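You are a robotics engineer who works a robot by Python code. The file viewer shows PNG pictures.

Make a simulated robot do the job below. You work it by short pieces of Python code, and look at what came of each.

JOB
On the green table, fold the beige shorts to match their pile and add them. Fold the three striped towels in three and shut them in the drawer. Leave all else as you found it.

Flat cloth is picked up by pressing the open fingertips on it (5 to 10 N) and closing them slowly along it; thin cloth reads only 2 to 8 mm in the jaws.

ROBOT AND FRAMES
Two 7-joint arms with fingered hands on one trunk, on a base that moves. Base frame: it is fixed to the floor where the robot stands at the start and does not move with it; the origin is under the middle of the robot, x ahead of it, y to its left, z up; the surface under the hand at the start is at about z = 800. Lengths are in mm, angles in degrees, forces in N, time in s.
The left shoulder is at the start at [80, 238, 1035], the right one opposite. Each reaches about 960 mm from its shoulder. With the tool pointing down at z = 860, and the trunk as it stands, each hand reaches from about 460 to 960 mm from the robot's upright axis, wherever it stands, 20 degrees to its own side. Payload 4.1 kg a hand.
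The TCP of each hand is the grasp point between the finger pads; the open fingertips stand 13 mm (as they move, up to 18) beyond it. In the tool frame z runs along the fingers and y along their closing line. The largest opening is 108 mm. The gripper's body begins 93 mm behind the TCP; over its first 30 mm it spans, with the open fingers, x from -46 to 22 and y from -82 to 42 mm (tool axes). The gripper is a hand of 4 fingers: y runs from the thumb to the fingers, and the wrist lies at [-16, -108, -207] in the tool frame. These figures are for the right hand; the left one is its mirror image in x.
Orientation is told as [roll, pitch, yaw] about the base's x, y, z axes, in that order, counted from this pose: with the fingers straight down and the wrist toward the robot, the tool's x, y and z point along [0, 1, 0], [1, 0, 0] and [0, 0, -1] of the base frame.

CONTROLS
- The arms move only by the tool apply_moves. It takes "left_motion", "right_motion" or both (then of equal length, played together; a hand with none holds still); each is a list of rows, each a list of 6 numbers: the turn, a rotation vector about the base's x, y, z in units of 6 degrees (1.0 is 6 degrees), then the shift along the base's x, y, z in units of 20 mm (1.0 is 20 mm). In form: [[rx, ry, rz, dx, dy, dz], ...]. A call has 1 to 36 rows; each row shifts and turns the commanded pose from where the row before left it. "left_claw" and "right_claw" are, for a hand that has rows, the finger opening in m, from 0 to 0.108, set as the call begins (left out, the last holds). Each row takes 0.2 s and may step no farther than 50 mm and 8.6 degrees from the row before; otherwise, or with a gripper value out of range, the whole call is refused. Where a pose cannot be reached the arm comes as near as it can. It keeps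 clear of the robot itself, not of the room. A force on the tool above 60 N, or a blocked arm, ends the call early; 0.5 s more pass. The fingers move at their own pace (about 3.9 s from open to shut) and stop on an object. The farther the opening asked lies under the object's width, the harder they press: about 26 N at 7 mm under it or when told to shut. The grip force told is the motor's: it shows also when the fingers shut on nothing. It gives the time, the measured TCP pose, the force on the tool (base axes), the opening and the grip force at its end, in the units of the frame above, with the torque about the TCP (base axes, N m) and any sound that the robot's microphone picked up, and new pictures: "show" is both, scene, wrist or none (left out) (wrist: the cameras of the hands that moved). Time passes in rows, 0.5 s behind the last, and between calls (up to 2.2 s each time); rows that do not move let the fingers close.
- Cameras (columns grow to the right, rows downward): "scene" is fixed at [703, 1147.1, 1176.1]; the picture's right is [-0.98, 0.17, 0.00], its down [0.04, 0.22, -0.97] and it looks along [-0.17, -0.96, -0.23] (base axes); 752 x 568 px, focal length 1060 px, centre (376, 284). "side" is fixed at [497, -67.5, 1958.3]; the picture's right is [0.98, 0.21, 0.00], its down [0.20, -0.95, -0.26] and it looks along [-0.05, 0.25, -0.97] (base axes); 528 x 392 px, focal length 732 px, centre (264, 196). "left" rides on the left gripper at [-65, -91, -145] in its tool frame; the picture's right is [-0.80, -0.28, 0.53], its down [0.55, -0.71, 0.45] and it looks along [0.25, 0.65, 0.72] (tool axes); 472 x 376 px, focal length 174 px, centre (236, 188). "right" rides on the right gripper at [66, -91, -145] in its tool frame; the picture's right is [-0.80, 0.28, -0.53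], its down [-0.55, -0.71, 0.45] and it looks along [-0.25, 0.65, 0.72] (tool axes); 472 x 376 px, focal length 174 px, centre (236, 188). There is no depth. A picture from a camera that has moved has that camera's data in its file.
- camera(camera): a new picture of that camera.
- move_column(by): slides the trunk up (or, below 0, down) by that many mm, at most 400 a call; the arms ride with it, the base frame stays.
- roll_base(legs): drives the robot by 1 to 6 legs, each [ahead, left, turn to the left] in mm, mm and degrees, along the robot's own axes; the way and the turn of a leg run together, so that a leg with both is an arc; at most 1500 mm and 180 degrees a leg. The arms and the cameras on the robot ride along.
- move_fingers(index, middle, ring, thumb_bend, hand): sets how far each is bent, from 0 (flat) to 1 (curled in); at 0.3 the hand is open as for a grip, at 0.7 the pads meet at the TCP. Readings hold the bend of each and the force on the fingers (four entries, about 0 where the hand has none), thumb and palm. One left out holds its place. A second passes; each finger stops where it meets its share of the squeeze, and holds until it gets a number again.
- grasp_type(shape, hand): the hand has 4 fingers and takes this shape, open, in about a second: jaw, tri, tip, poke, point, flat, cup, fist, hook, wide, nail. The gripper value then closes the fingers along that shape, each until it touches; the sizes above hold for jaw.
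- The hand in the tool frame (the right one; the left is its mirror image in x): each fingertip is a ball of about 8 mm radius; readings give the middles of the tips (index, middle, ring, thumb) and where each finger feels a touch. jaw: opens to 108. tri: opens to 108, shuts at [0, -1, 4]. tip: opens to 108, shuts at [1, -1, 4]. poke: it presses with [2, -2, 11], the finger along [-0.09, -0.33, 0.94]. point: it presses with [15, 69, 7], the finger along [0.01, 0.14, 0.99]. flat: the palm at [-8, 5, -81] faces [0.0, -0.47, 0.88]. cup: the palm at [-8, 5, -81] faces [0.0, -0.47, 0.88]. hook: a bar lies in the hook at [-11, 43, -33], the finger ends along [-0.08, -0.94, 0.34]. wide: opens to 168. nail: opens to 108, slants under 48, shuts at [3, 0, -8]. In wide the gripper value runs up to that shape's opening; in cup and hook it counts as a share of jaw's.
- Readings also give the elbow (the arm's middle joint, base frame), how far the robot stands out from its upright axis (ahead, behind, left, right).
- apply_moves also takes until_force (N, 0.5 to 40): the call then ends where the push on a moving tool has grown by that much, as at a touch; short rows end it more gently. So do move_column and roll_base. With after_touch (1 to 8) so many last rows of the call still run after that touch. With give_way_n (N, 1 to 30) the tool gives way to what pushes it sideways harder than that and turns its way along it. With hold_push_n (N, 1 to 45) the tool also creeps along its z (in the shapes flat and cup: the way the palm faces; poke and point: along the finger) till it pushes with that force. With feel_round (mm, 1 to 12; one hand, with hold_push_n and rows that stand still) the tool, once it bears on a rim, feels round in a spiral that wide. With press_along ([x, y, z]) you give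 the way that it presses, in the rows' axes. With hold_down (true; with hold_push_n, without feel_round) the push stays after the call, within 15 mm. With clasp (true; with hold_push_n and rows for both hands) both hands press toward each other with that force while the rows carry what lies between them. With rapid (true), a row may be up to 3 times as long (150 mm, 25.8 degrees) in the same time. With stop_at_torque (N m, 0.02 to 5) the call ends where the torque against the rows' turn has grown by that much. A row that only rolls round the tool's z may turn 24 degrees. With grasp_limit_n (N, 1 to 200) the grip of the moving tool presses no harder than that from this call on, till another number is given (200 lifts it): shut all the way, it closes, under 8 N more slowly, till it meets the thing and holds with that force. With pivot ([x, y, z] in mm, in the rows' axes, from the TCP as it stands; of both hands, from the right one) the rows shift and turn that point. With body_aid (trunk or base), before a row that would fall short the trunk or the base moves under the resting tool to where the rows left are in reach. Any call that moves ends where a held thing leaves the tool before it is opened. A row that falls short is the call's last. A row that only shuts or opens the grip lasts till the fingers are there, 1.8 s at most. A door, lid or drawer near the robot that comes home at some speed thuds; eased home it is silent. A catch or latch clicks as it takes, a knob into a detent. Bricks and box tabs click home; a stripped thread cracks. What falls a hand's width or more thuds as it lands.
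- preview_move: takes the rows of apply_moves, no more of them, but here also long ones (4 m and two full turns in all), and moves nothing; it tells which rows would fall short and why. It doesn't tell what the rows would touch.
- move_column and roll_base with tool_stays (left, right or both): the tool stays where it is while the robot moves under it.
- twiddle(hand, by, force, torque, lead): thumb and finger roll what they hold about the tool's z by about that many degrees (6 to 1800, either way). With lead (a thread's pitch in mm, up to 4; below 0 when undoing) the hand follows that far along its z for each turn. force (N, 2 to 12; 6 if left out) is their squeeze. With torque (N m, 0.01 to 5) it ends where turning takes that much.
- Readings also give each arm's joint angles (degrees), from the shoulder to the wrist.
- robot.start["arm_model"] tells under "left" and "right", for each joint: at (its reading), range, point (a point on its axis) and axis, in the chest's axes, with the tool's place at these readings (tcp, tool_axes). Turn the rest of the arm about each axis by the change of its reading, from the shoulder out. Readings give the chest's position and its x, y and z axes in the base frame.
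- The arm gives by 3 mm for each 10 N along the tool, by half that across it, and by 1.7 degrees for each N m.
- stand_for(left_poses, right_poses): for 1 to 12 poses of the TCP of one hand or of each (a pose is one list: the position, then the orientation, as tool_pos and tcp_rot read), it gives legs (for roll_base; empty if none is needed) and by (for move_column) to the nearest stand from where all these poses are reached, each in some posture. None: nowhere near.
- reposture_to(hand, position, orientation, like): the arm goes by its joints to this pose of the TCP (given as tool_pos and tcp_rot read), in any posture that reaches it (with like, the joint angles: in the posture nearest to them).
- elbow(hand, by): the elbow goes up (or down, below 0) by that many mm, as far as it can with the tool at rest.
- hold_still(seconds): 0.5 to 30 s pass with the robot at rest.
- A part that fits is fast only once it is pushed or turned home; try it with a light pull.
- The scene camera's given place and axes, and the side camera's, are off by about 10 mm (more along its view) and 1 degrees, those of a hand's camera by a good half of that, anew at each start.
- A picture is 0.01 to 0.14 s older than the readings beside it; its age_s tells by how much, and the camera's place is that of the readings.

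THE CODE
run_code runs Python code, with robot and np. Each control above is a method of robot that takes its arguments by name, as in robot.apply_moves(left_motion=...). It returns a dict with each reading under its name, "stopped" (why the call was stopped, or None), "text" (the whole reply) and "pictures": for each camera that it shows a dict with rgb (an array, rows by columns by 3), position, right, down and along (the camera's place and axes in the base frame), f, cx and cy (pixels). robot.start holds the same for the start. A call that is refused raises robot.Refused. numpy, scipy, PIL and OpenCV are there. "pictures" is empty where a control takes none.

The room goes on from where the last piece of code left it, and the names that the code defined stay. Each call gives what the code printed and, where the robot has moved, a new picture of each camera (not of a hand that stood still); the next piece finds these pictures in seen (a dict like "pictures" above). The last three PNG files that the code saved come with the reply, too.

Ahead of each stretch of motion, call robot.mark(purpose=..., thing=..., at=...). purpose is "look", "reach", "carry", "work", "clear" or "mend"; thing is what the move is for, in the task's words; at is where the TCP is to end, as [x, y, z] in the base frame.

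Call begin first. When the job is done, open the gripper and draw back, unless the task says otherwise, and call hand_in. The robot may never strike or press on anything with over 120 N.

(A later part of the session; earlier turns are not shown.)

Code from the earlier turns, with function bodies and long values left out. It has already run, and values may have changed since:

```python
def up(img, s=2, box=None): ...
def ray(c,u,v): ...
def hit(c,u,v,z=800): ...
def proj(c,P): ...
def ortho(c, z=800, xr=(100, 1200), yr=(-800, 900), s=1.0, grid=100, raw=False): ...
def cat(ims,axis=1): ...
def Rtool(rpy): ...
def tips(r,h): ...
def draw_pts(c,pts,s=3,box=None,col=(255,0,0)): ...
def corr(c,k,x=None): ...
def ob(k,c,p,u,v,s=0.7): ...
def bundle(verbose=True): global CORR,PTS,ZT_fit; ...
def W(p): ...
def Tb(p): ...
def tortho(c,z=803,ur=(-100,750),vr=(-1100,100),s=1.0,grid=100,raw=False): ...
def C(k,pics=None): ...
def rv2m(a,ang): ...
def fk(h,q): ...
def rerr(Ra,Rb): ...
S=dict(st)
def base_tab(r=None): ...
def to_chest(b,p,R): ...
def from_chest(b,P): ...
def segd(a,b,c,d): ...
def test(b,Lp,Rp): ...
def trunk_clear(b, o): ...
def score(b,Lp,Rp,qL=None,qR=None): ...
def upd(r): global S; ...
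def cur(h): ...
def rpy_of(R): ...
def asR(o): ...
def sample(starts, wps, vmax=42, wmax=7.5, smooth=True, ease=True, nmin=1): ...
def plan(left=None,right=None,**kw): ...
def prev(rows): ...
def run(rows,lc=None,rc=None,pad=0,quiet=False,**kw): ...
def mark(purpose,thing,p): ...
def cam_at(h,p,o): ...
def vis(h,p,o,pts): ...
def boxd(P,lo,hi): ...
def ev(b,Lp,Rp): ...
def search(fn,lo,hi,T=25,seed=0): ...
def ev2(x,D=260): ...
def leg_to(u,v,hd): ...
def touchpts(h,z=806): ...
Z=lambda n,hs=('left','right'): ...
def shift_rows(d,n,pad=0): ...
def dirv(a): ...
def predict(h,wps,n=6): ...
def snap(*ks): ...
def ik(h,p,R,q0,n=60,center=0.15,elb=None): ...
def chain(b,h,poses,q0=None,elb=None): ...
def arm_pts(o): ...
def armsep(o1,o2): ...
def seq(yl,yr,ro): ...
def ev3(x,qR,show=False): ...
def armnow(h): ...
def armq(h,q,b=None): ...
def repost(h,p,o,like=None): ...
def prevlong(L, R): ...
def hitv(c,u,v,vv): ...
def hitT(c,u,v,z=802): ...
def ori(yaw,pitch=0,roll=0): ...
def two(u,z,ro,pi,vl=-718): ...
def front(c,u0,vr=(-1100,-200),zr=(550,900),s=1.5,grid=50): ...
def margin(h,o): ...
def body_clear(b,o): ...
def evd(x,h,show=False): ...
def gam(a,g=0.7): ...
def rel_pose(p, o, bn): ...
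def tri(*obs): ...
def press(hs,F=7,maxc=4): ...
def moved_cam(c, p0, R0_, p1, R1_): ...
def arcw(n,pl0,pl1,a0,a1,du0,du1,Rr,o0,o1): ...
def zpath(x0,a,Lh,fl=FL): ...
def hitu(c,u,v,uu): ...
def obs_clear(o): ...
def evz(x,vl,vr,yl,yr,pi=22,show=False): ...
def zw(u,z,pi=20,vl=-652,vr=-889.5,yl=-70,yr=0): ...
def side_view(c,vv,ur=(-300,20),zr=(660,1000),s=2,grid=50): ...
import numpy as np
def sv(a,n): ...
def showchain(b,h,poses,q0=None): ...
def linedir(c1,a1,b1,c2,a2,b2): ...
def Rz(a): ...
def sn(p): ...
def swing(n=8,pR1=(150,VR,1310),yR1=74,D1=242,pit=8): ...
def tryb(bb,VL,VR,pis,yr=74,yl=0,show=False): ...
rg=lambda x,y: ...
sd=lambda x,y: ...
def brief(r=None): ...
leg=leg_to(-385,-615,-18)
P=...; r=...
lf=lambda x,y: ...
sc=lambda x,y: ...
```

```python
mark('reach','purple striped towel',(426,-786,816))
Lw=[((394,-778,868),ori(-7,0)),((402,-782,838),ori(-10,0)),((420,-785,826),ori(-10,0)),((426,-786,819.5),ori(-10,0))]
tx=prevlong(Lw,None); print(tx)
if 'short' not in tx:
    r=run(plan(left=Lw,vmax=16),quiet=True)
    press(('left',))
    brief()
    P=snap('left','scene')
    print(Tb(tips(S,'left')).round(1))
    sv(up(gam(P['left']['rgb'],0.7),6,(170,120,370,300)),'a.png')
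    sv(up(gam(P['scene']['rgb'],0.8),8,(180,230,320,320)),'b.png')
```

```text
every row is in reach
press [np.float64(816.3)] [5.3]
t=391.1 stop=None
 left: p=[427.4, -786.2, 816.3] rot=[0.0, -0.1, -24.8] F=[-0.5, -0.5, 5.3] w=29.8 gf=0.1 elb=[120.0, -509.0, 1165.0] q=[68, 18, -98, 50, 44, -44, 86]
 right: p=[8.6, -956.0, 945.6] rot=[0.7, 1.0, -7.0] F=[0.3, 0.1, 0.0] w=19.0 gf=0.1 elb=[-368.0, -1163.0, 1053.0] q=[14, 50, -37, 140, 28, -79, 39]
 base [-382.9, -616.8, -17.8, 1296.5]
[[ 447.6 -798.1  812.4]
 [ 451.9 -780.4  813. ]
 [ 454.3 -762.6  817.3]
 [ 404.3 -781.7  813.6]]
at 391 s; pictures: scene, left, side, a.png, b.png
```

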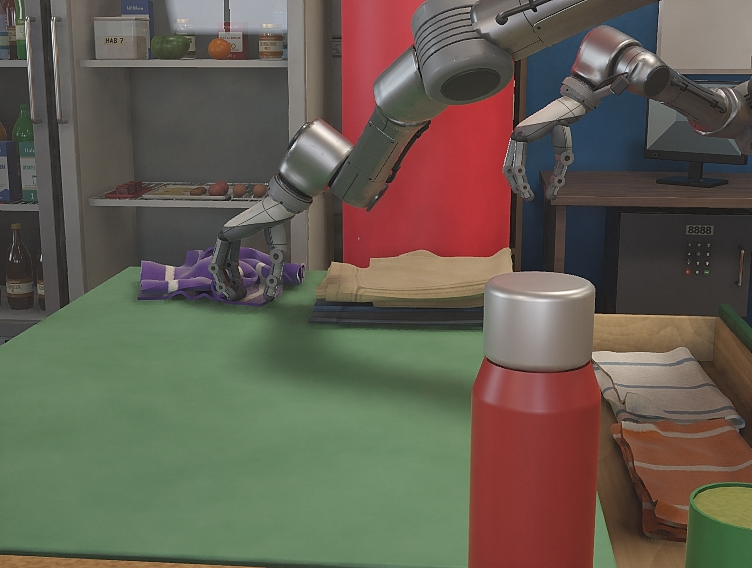

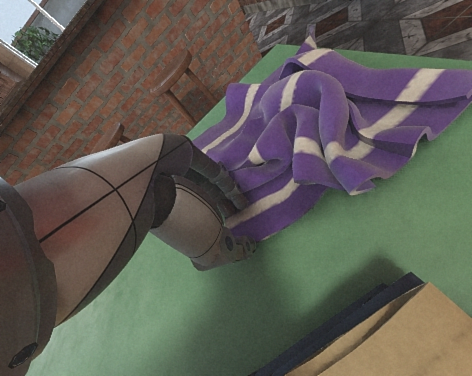

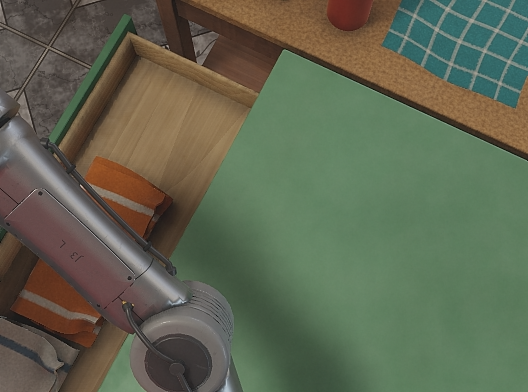

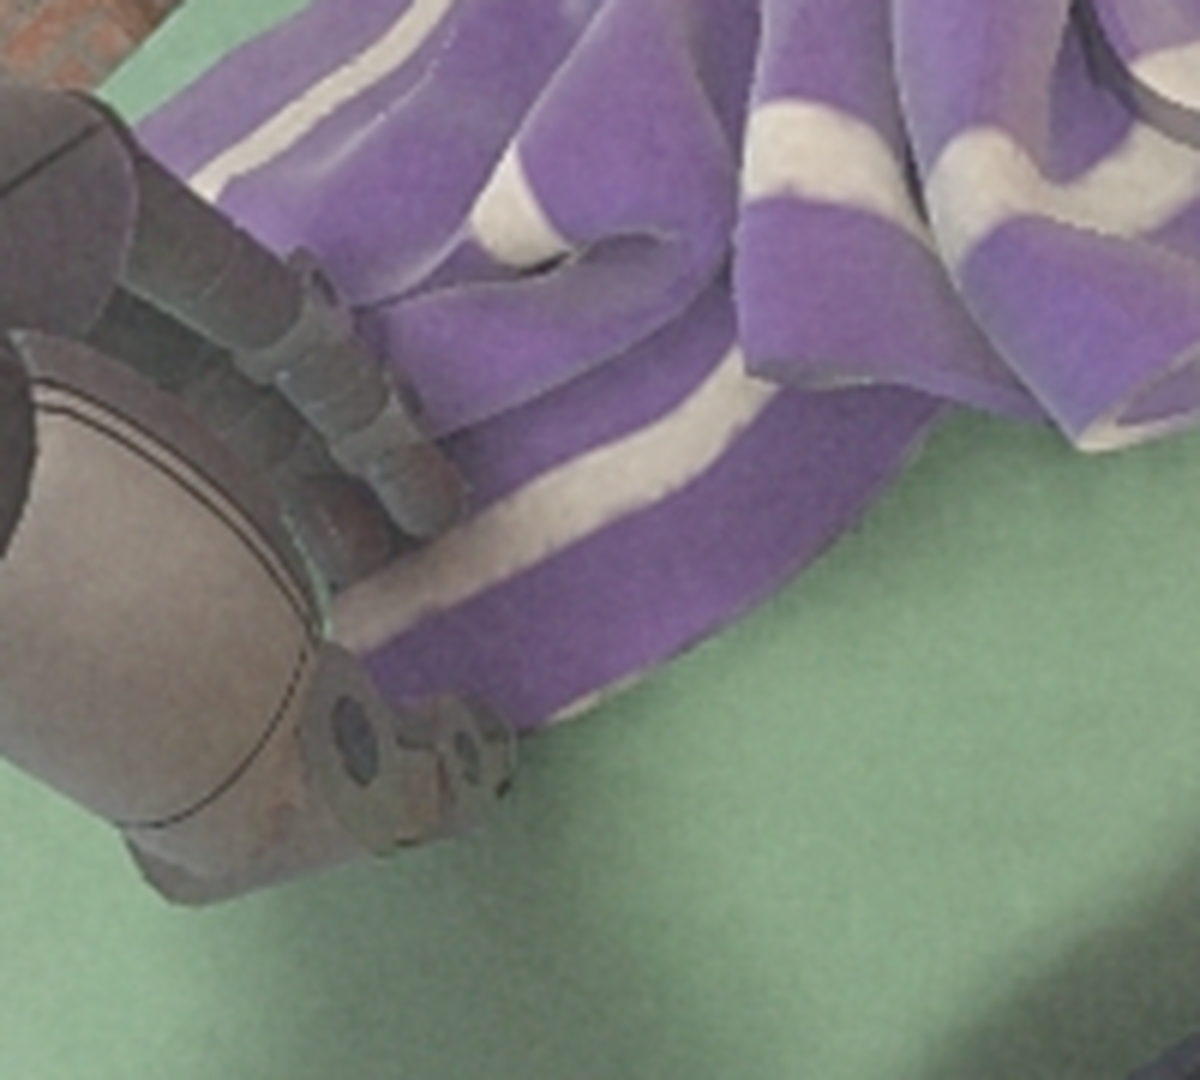

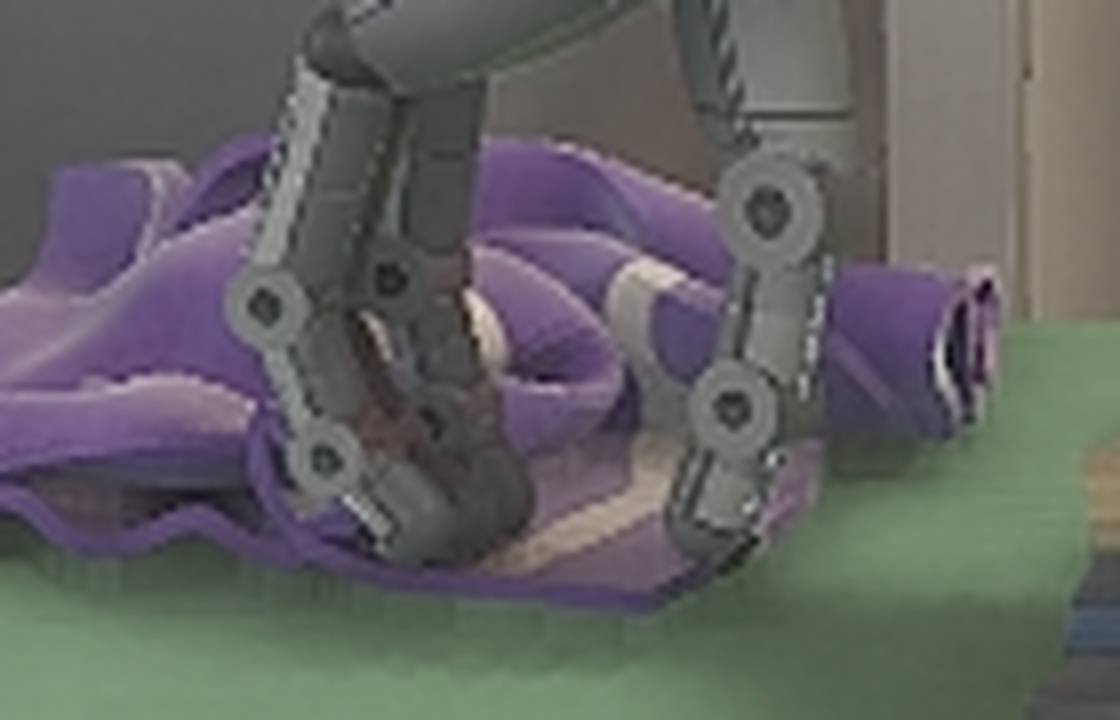

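```python
r=run(Z(8,('left',)),lc=0,hold_push_n=7)
P=snap('left'); im1=up(gam(P['left']['rgb'],0.7),5,(170,120,370,300))
mark('carry','purple striped towel',(427,-786,932))
r=upd(robot.move_column(by=120)); brief(r)
P=snap('left','scene','right')
sv(cat([im1,up(gam(P['left']['rgb'],0.7),5,(170,120,370,300))]),'a.png')
sv(up(gam(P['scene']['rgb'],0.8),6,(130,170,320,320)),'b.png')
```

```text
t=394.8 stop=None
 left: p=[426.4, -786.1, 817.3] rot=[0.0, 0.0, -24.9] F=[-1.0, -0.3, 6.5] w=0.0 gf=26.3 elb=[121.0, -508.0, 1166.0] q=[69, 19, -98, 50, 44, -44, 86]
 right: p=[8.6, -956.0, 945.7] rot=[0.7, 1.0, -7.0] F=[0.1, 0.0, 0.0] w=19.0 gf=0.1 elb=[-368.0, -1163.0, 1053.0] q=[14, 50, -37, 140, 28, -79, 39]
 base [-382.9, -616.8, -17.8, 1296.4]
t=396.8 stop=None
 left: p=[426.7, -785.9, 933.3] rot=[0.0, 0.0, -24.8] F=[-0.6, -2.2, 0.7] w=0.0 gf=26.3 elb=[120.0, -508.0, 1284.0] q=[68, 19, -98, 50, 44, -44, 86]
 right: p=[9.0, -956.2, 1065.0] rot=[0.8, 1.0, -7.0] F=[-0.1, -0.8, -0.1] w=19.0 gf=0.1 elb=[-369.0, -1164.0, 1172.0] q=[14, 50, -37, 140, 28, -79, 39]
 base [-382.9, -616.8, -17.8, 1415.9]
at 397 s; pictures: scene, right, left, side, b.png
```

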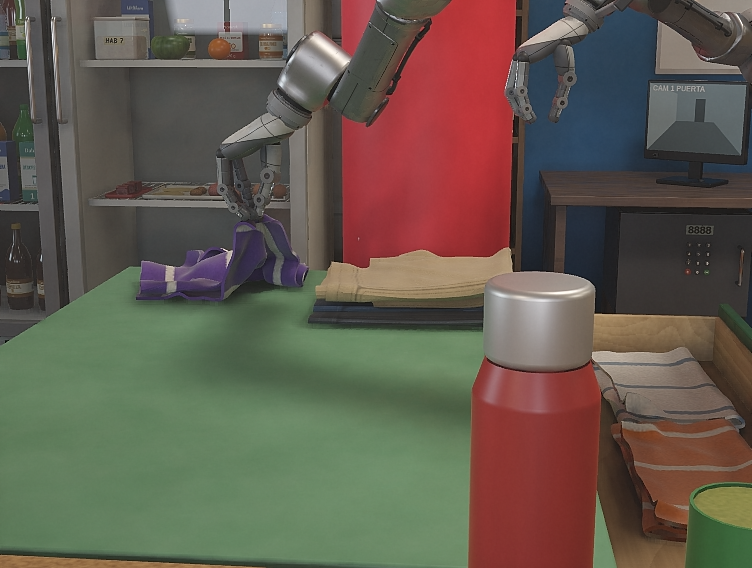

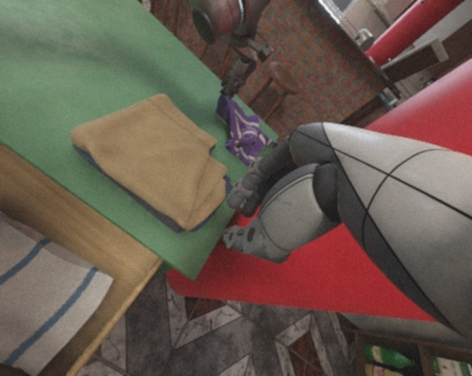

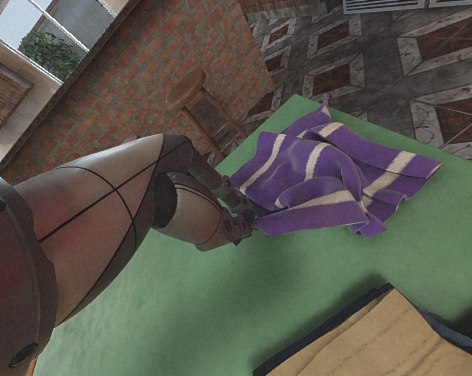

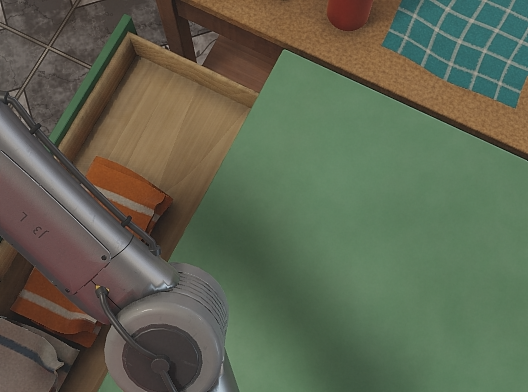

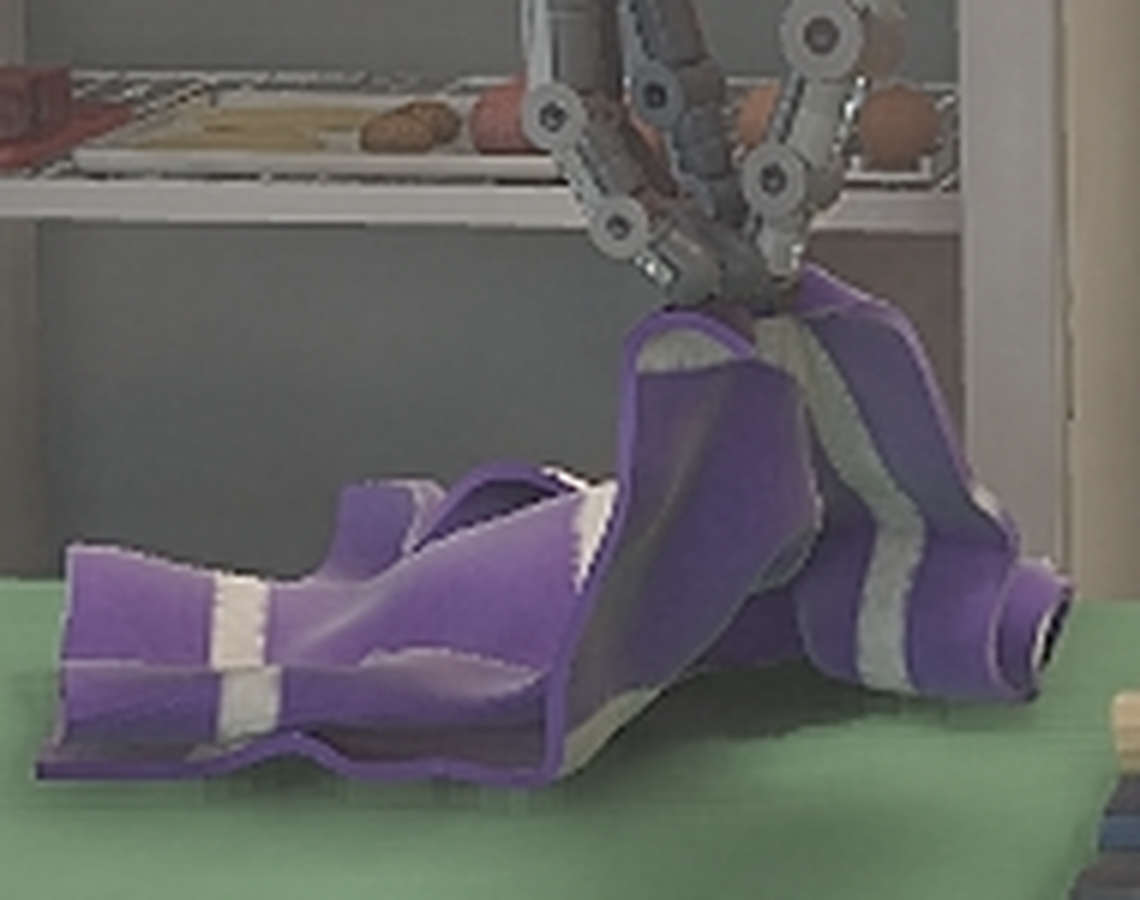

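```python
sv(up(gam(P['left']['rgb'],0.6),10,(200,170,320,270)),'p1.png')
sv(up(gam(P['scene']['rgb'],0.6),14,(215,190,295,260)),'p2.png')
sv(up(gam(P['right']['rgb'],0.6),12,(200,50,290,140)),'p3.png')
print(S['left_fingertips'],S['left_bend'])
```

```text
[[-11.2, 5.5, 4.4], [12.0, -5.4, 1.4], [27.8, -0.9, 0.7], [-0.9, -7.2, 3.6]] [0.67, 0.73, 0.72, 0.7]
at 397 s; pictures: p1.png, p2.png, p3.png
```

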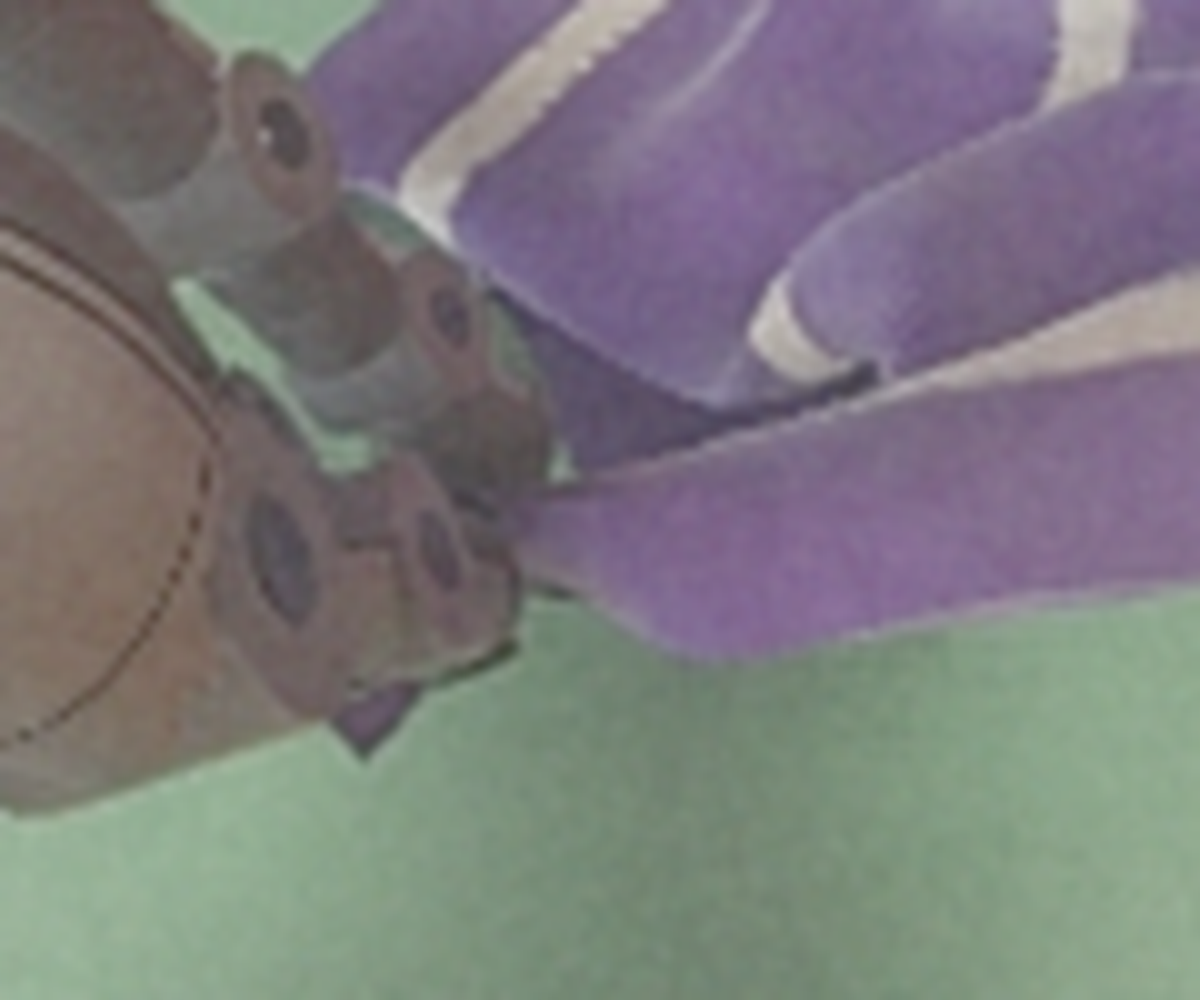

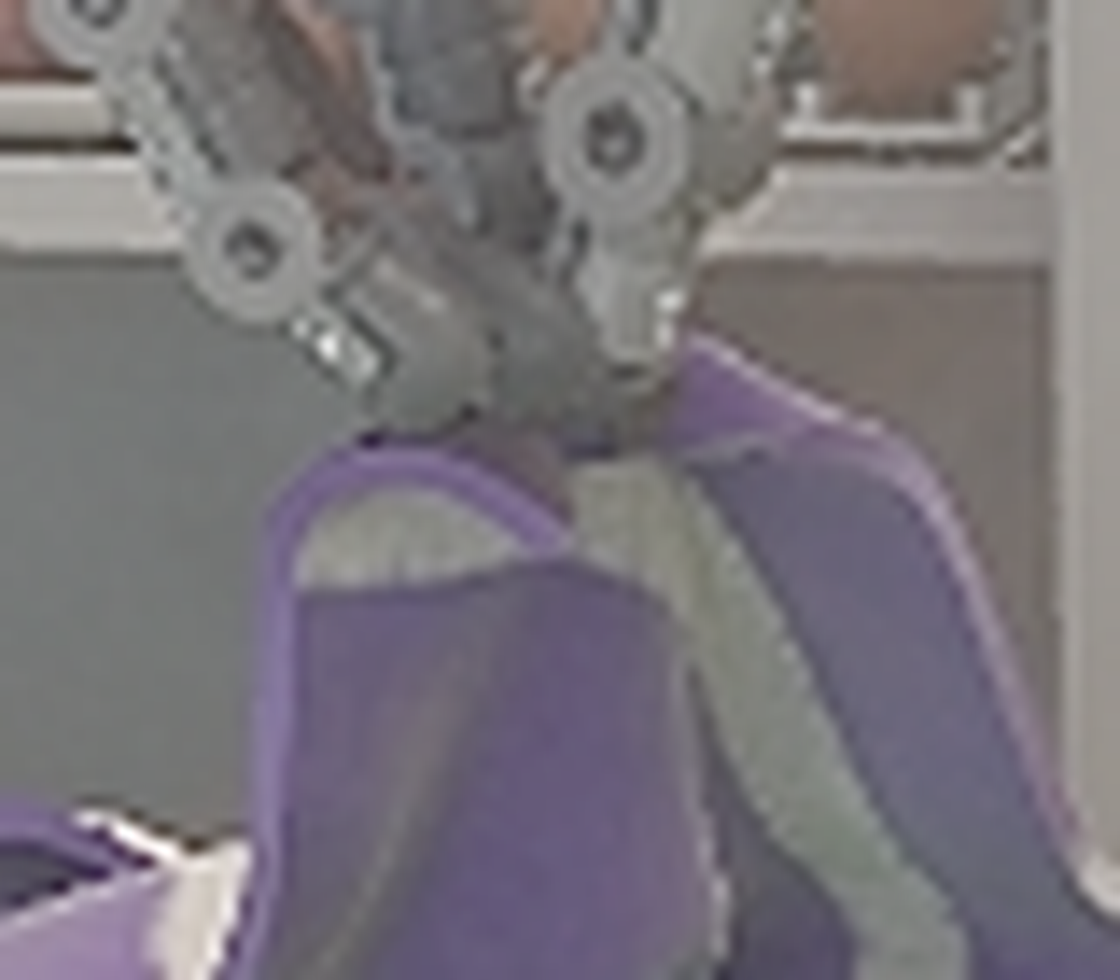

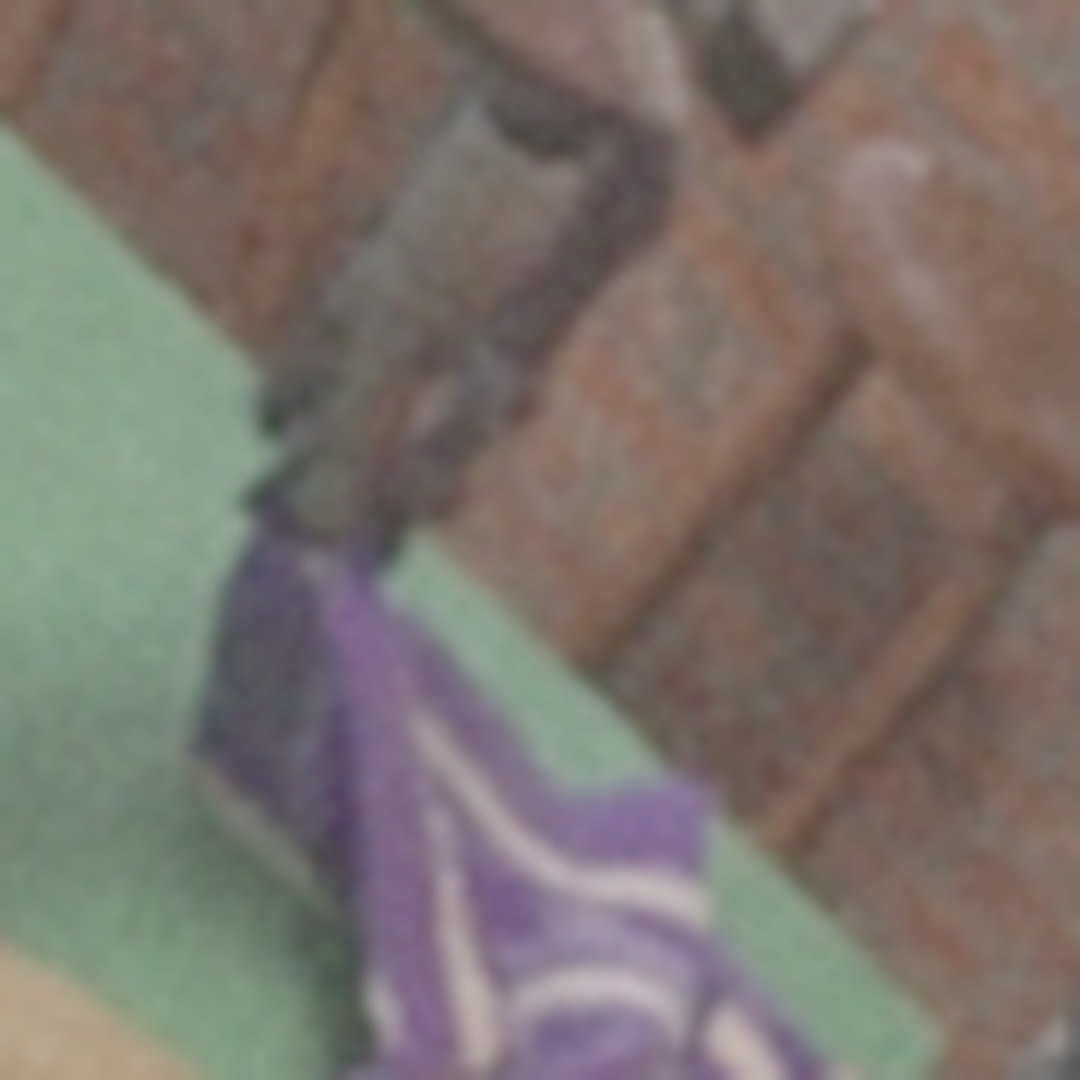

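```python
Lw=[((455,-745,1125),ori(-18,0)),((450,-650,1325),ori(-35,0)),((400,-545,1368),ori(-50,0)),((300,-455,1370),ori(-65,0))]
Rw=[((25,-925,1080),ori(6,0,10)),((70,-840,1105),ori(4,0,28)),((125,-755,1122),ori(2,0,48)),((180,-685,1130),ori(2,0,65))]
a=predict('right',Rw); b=predict('left',Lw); print([round(armsep(x,y)) for x,y in zip(a,b)])
tx=prevlong(Lw,Rw); print(tx)
if 'short' not in tx and min(obs_clear(o) for o in a+b)>100:
    mark('carry','purple striped towel',Lw[-1][0])
    r=run(plan(left=Lw,right=Rw,vmax=28,wmax=6),pad=2)
```

```text
right (25, -925, 1080) err 0 elbow [ -355. -1159.  1170.] wrist [ -81. -988. 1279.] obs 169 q [ 16.  49. -36. 139.  34. -74.  44.]
right (70, -840, 1105) err 0 elbow [ -304. -1124.  1143.] wrist [ -37. -958. 1277.] obs 173 q [ 21.  40. -37. 134.  40. -70.  53.]
right (125, -755, 1122) err 0 elbow [ -263. -1066.  1111.] wrist [  17. -922. 1246.] obs 168 q [ 23.  28. -37. 124.  45. -60.  58.]
right (180, -685, 1130) err 0 elbow [ -228. -1008.  1095.] wrist [  72. -881. 1199.] obs 181 q [ 25.  18. -37. 111.  52. -47.  56.]
left (455, -745, 1125) err 0 elbow [ 158. -425. 1400.] wrist [ 357. -696. 1332.] obs 352 q [ 79.  37. -89.  72.  56. -52.  68.]
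left (450, -650, 1325) err 0 elbow [ 139. -321. 1509.] wrist [ 371. -575. 1532.] obs 454 q [ 90.  56. -79.  84.  81. -57.  34.]
left (400, -545, 1368) err 0 elbow [  92. -222. 1525.] wrist [ 343. -452. 1575.] obs 564 q [ 87.  73. -70.  94.  97. -60.  10.]
left (300, -455, 1370) err 0 elbow [   8. -131. 1533.] wrist [ 269. -350. 1577.] obs 533 q [ 80.  91. -63. 109. 114. -61. -10.]
[432, 529, 537, 515]
every row is in reach
t=403.8 stop=None
 left: p=[299.6, -454.0, 1371.6] rot=[-0.4, -0.2, -80.3] F=[1.3, -0.8, 0.7] w=0.0 gf=25.9 elb=[-1.0, -132.0, 1551.0] q=[89, 93, -73, 110, 117, -58, -12]
 right: p=[179.6, -683.9, 1130.6] rot=[64.7, -2.0, -14.4] F=[-0.8, -1.6, 0.0] w=19.0 gf=0.1 elb=[-236.0, -981.0, 1080.0] q=[23, 14, -33, 113, 50, -52, 52]
 base [-382.9, -616.8, -17.8, 1415.6]
at 404 s; pictures: scene, right, left, side
```

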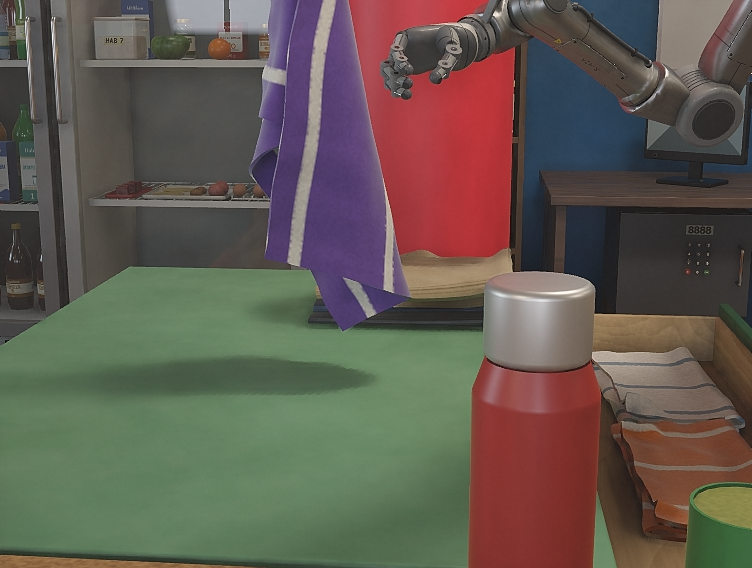

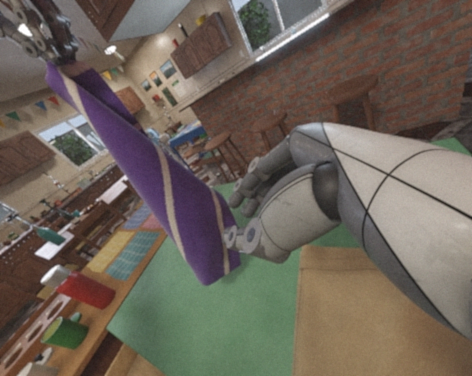

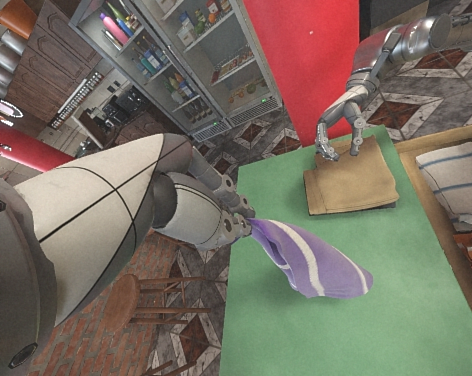

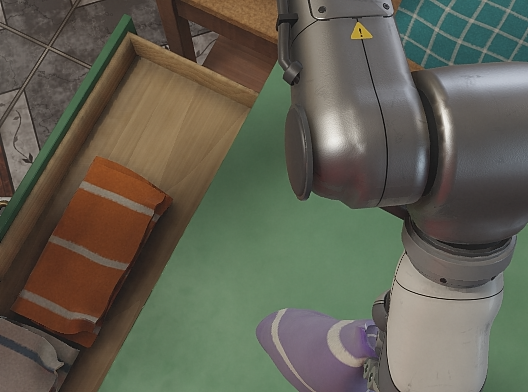

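```python
P=snap('scene','side','left','right')
sv(up(gam(P['scene']['rgb'],0.7),3.5,(220,0,440,340)),'a.png')
sv(up(gam(P['right']['rgb'],0.6),5,(30,40,270,300)),'b.png')
sv(cat([up(gam(P['left']['rgb'],0.7),6,(230,190,390,310)),up(gam(P['side']['rgb'],0.8),6,(240,272,400,392))]),'c.png')
```

```text
at 407 s; pictures: a.png, b.png, c.png
```

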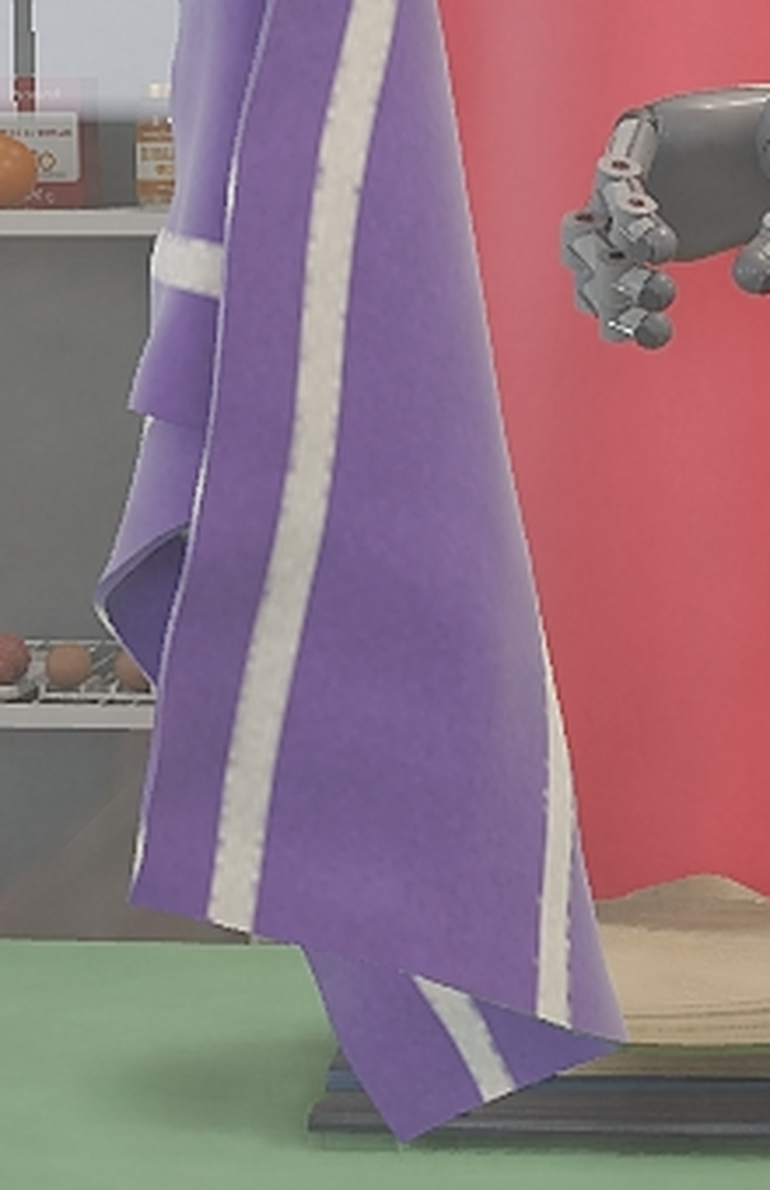

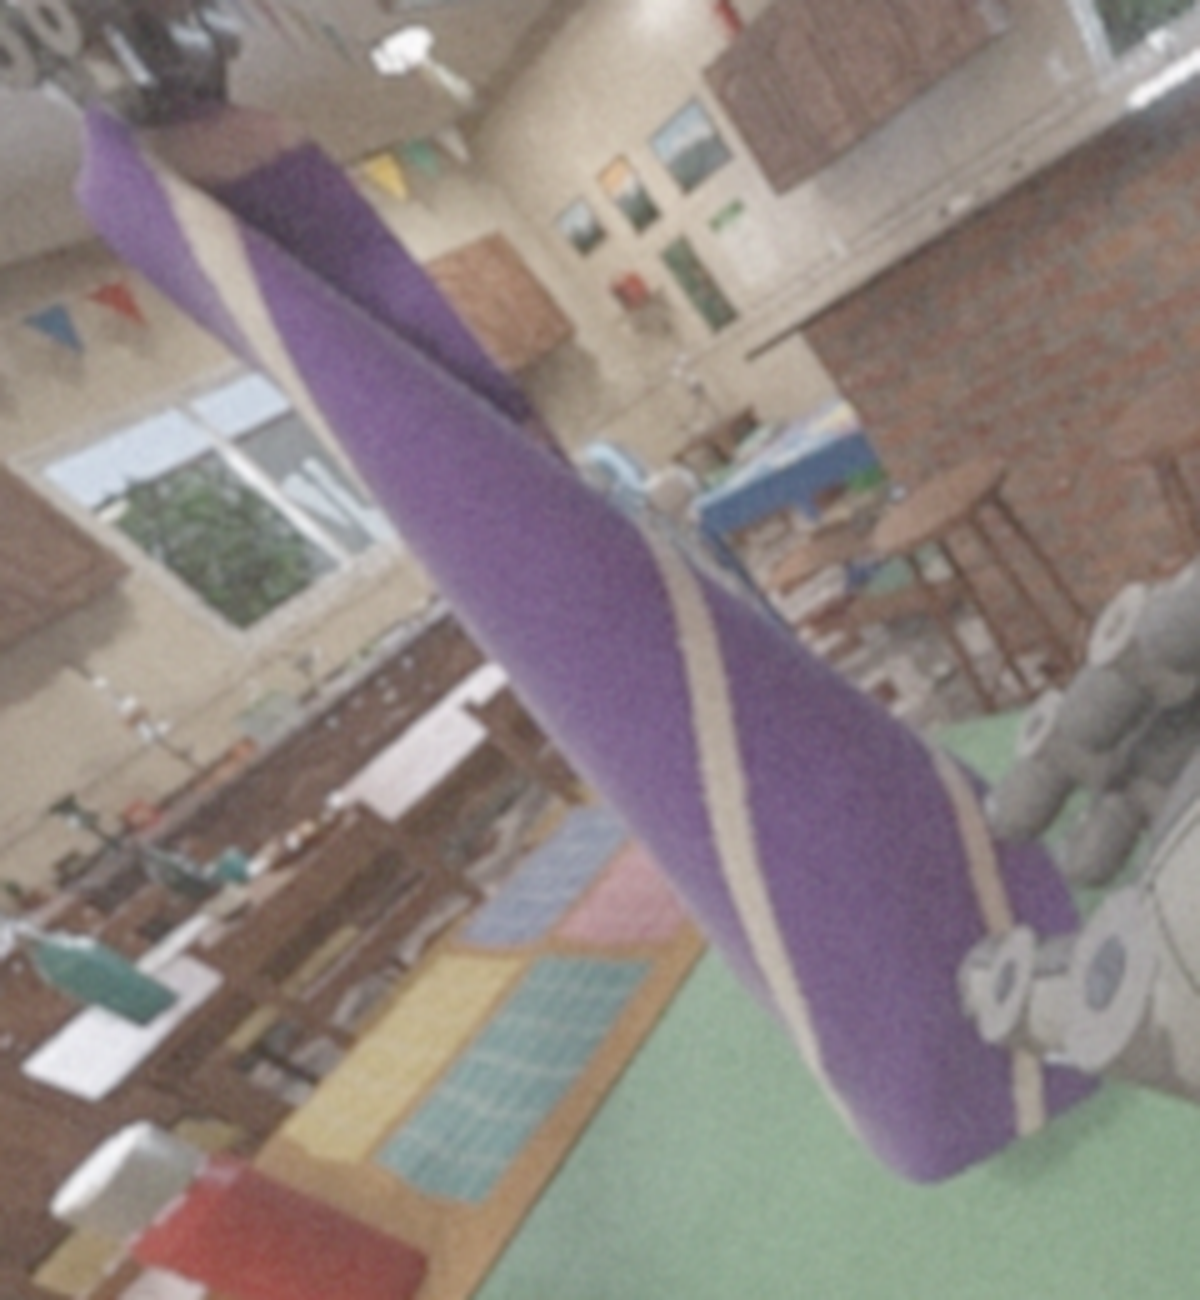

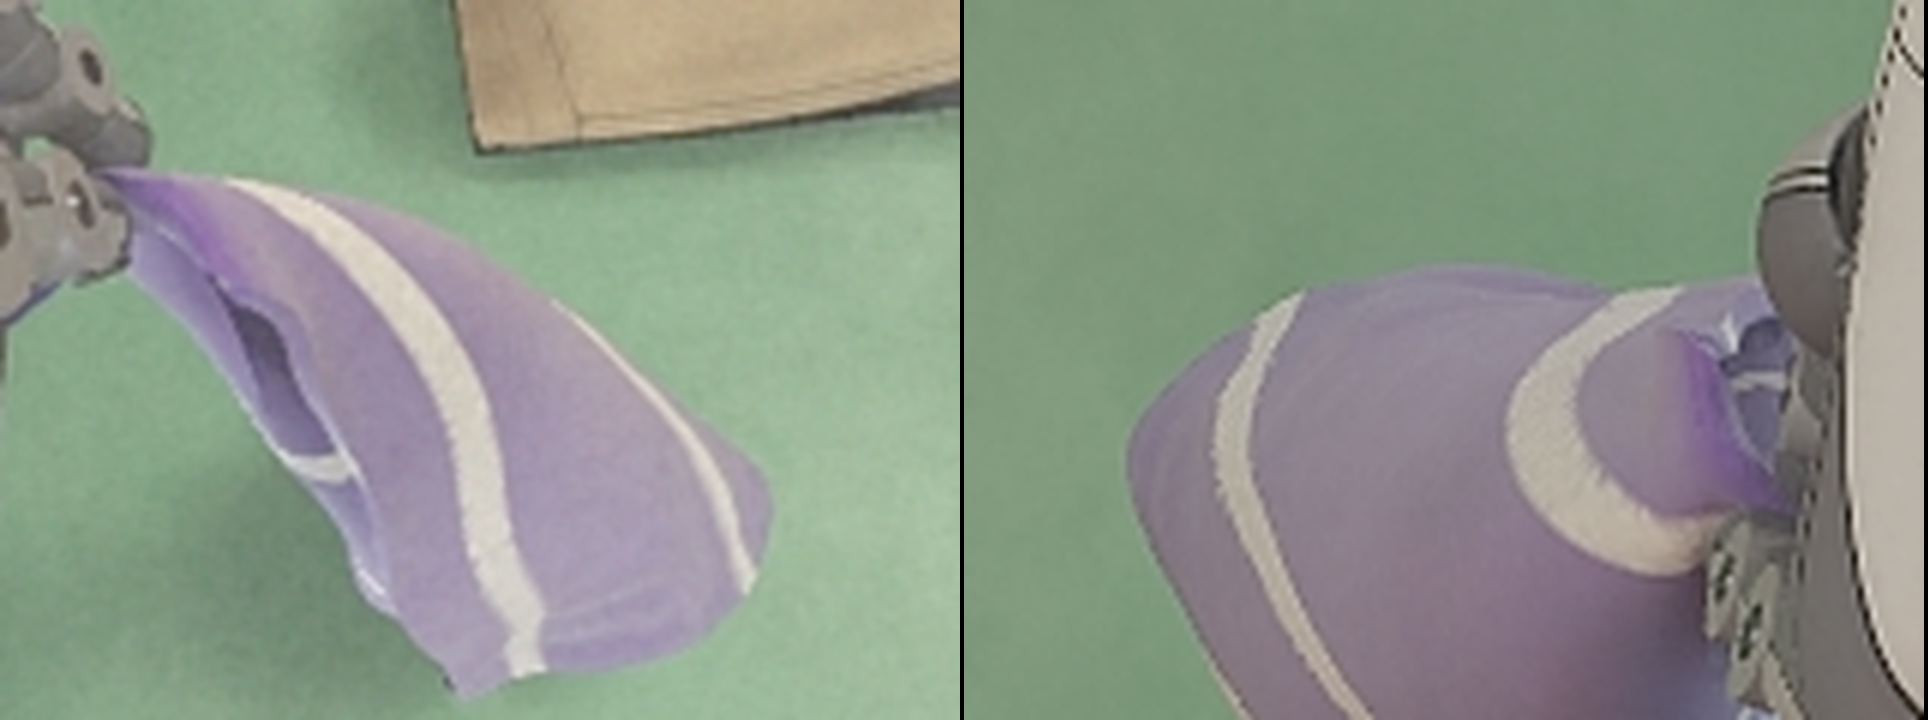

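```python
sv(up(gam(P['left']['rgb'],0.7),14,(245,215,315,305)),'a.png')
sv(up(gam(P['scene']['rgb'],0.7),6,(235,20,315,215)),'b.png')
sc=lambda x,y:(P['scene'],220+x/3.5,y/3.5); lf=lambda x,y:(P['left'],230+x/6,190+y/6)
print('stripe end',tri(sc(155,255),lf(283,455)))
print('corner?',tri(sc(130,408),lf(322,520)))
print('ridge bottom',tri(sc(98,605),lf(360,580)))
print('long corner',tri(sc(130,903),lf(460,698)))
for z in (1135,1105,1095,1085): print(z,((proj(P['left'],W(hitv(P['scene'],*sc(130,408)[1:],-440)))[:2]-[245,215])*14).round())
for vv in (-420,-440,-460,-480):
    q=hitv(P['scene'],*sc(130,408)[1:],vv); print(q.round(),((proj(P['left'],W(q))[:2]-[245,215])*14).round(),((proj(P['right'],W(q))[:2]-[30,40])*5).round())
print(np.round(robot.start['arm_model']['left']['range']))
```

```text
stripe end (array([ 340.3, -439.9, 1140.4]), [5.4, 5.4])
corner? (array([ 344.5, -423. , 1094.5]), [4.1, 4.1])
ridge bottom (array([ 350.9, -405.2, 1036. ]), [3.0, 3.0])
long corner (array([ 335.3, -364.5,  952.1]), [3.7, 3.7])
1135 [570. 744.]
1105 [570. 744.]
1095 [570. 744.]
1085 [570. 744.]
[ 340. -420. 1093.] [601. 884.] [750. 714.]
[ 344. -440. 1092.] [570. 744.] [781. 703.]
[ 348. -460. 1091.] [540. 613.] [814. 692.]
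[ 352. -480. 1090.] [513. 489.] [847. 681.]
[[ -66.  170.]
 [ -23.  147.]
 [-147.  147.]
 [   2.  144.]
 [-164.  164.]
 [-115.  115.]
 [-172.  172.]]
at 407 s; pictures: a.png, b.png
```

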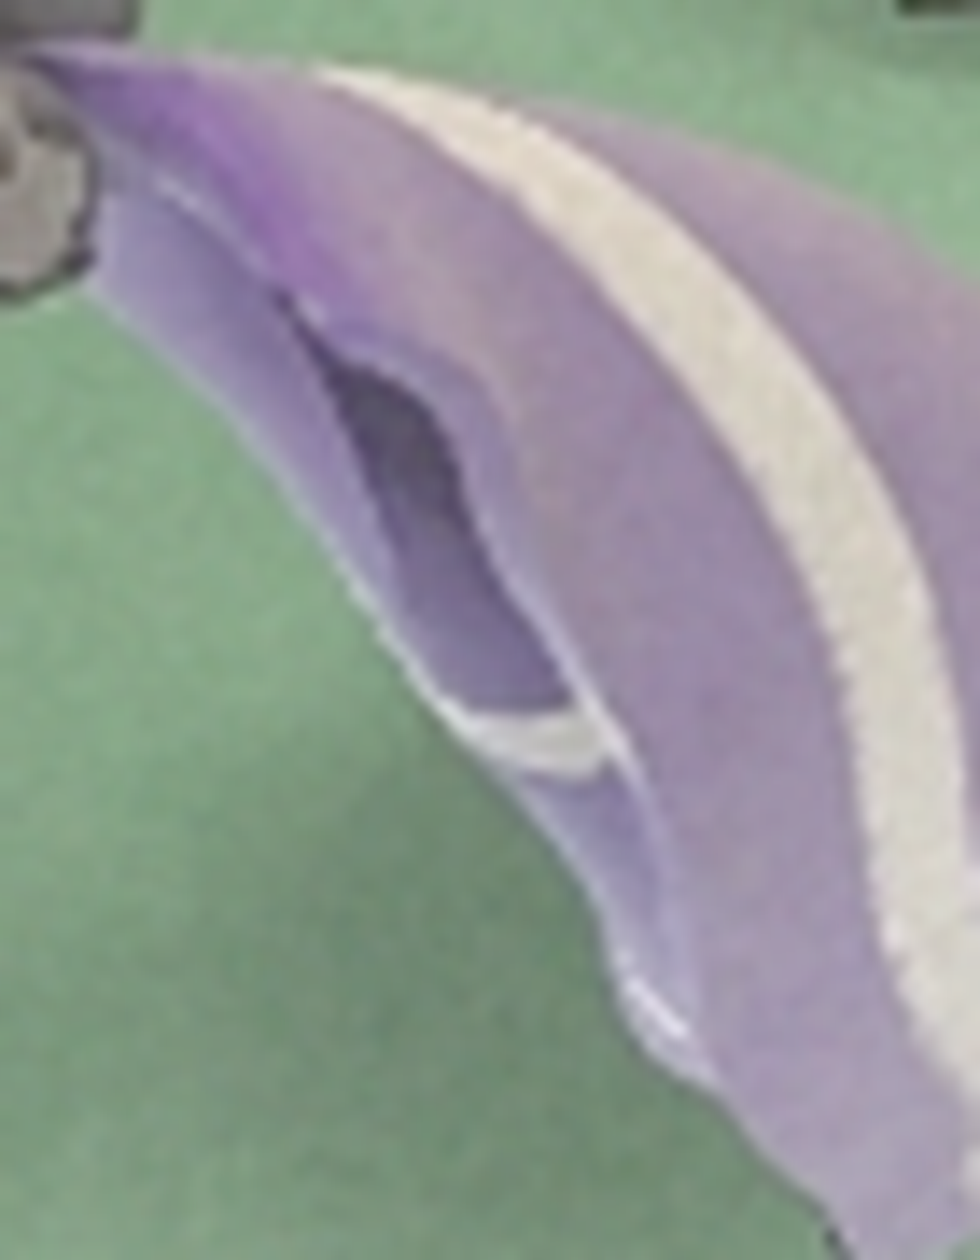

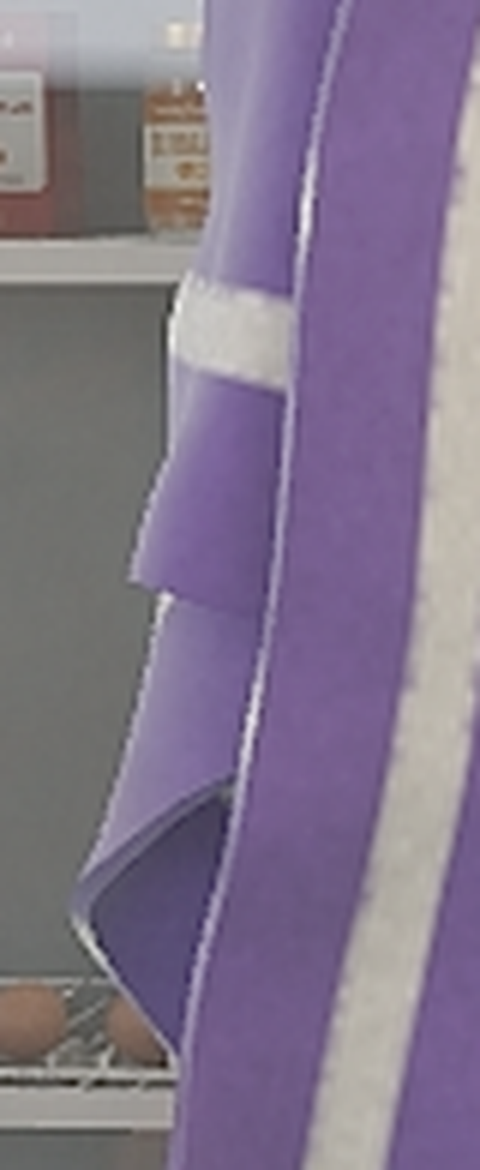

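```python
for p,y in [((270,-455,1368),-135),((250,-440,1360),-145),((230,-440,1350),-160)]:
    predict('left',[(p,ori(y,0))])
    print(prevlong([(p,ori(y,0))],None))
predict('right',[((275,-600,1118),ori(2,0,82))])
predict('right',[((265,-490,1112),Rz(-20)@ori(2,0,82))])
predict('right',[((265,-490,1112),Rz(15)@ori(2,0,82))]);
```

```text
left (270, -455, 1368) err 0 elbow [  78. -201. 1522.] wrist [ 358. -390. 1575.] obs 552 q [  84.   76.  -62.   86.  139. -100.  -78.]
every row is in reach
left (250, -440, 1360) err 0 elbow [  73. -194. 1521.] wrist [ 348. -391. 1567.] obs 547 q [  84.   78.  -62.   89.  140. -104.  -86.]
every row is in reach
left (230, -440, 1350) err 0 elbow [  77. -199. 1520.] wrist [ 337. -418. 1557.] obs 549 q [  84.   76.  -63.   92.  140. -109.  -95.]
every row is in reach
right (275, -600, 1118) err 0 elbow [-157. -919. 1109.] wrist [ 167. -808. 1127.] obs 235 q [ 34.   3. -34.  83.  74. -33.  35.]
right (265, -490, 1112) err 5 elbow [-231. -747. 1085.] wrist [  93. -651. 1119.] obs 399 q [ 17. -21. -37.  80.  11. -21.  66.]
right (265, -490, 1112) err 0 elbow [ -98. -857. 1156.] wrist [ 215. -719. 1121.] obs 270 q [ 44.  -6. -35.  64.  93. -41.  15.]
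at 410 s; pictures: scene, side
```

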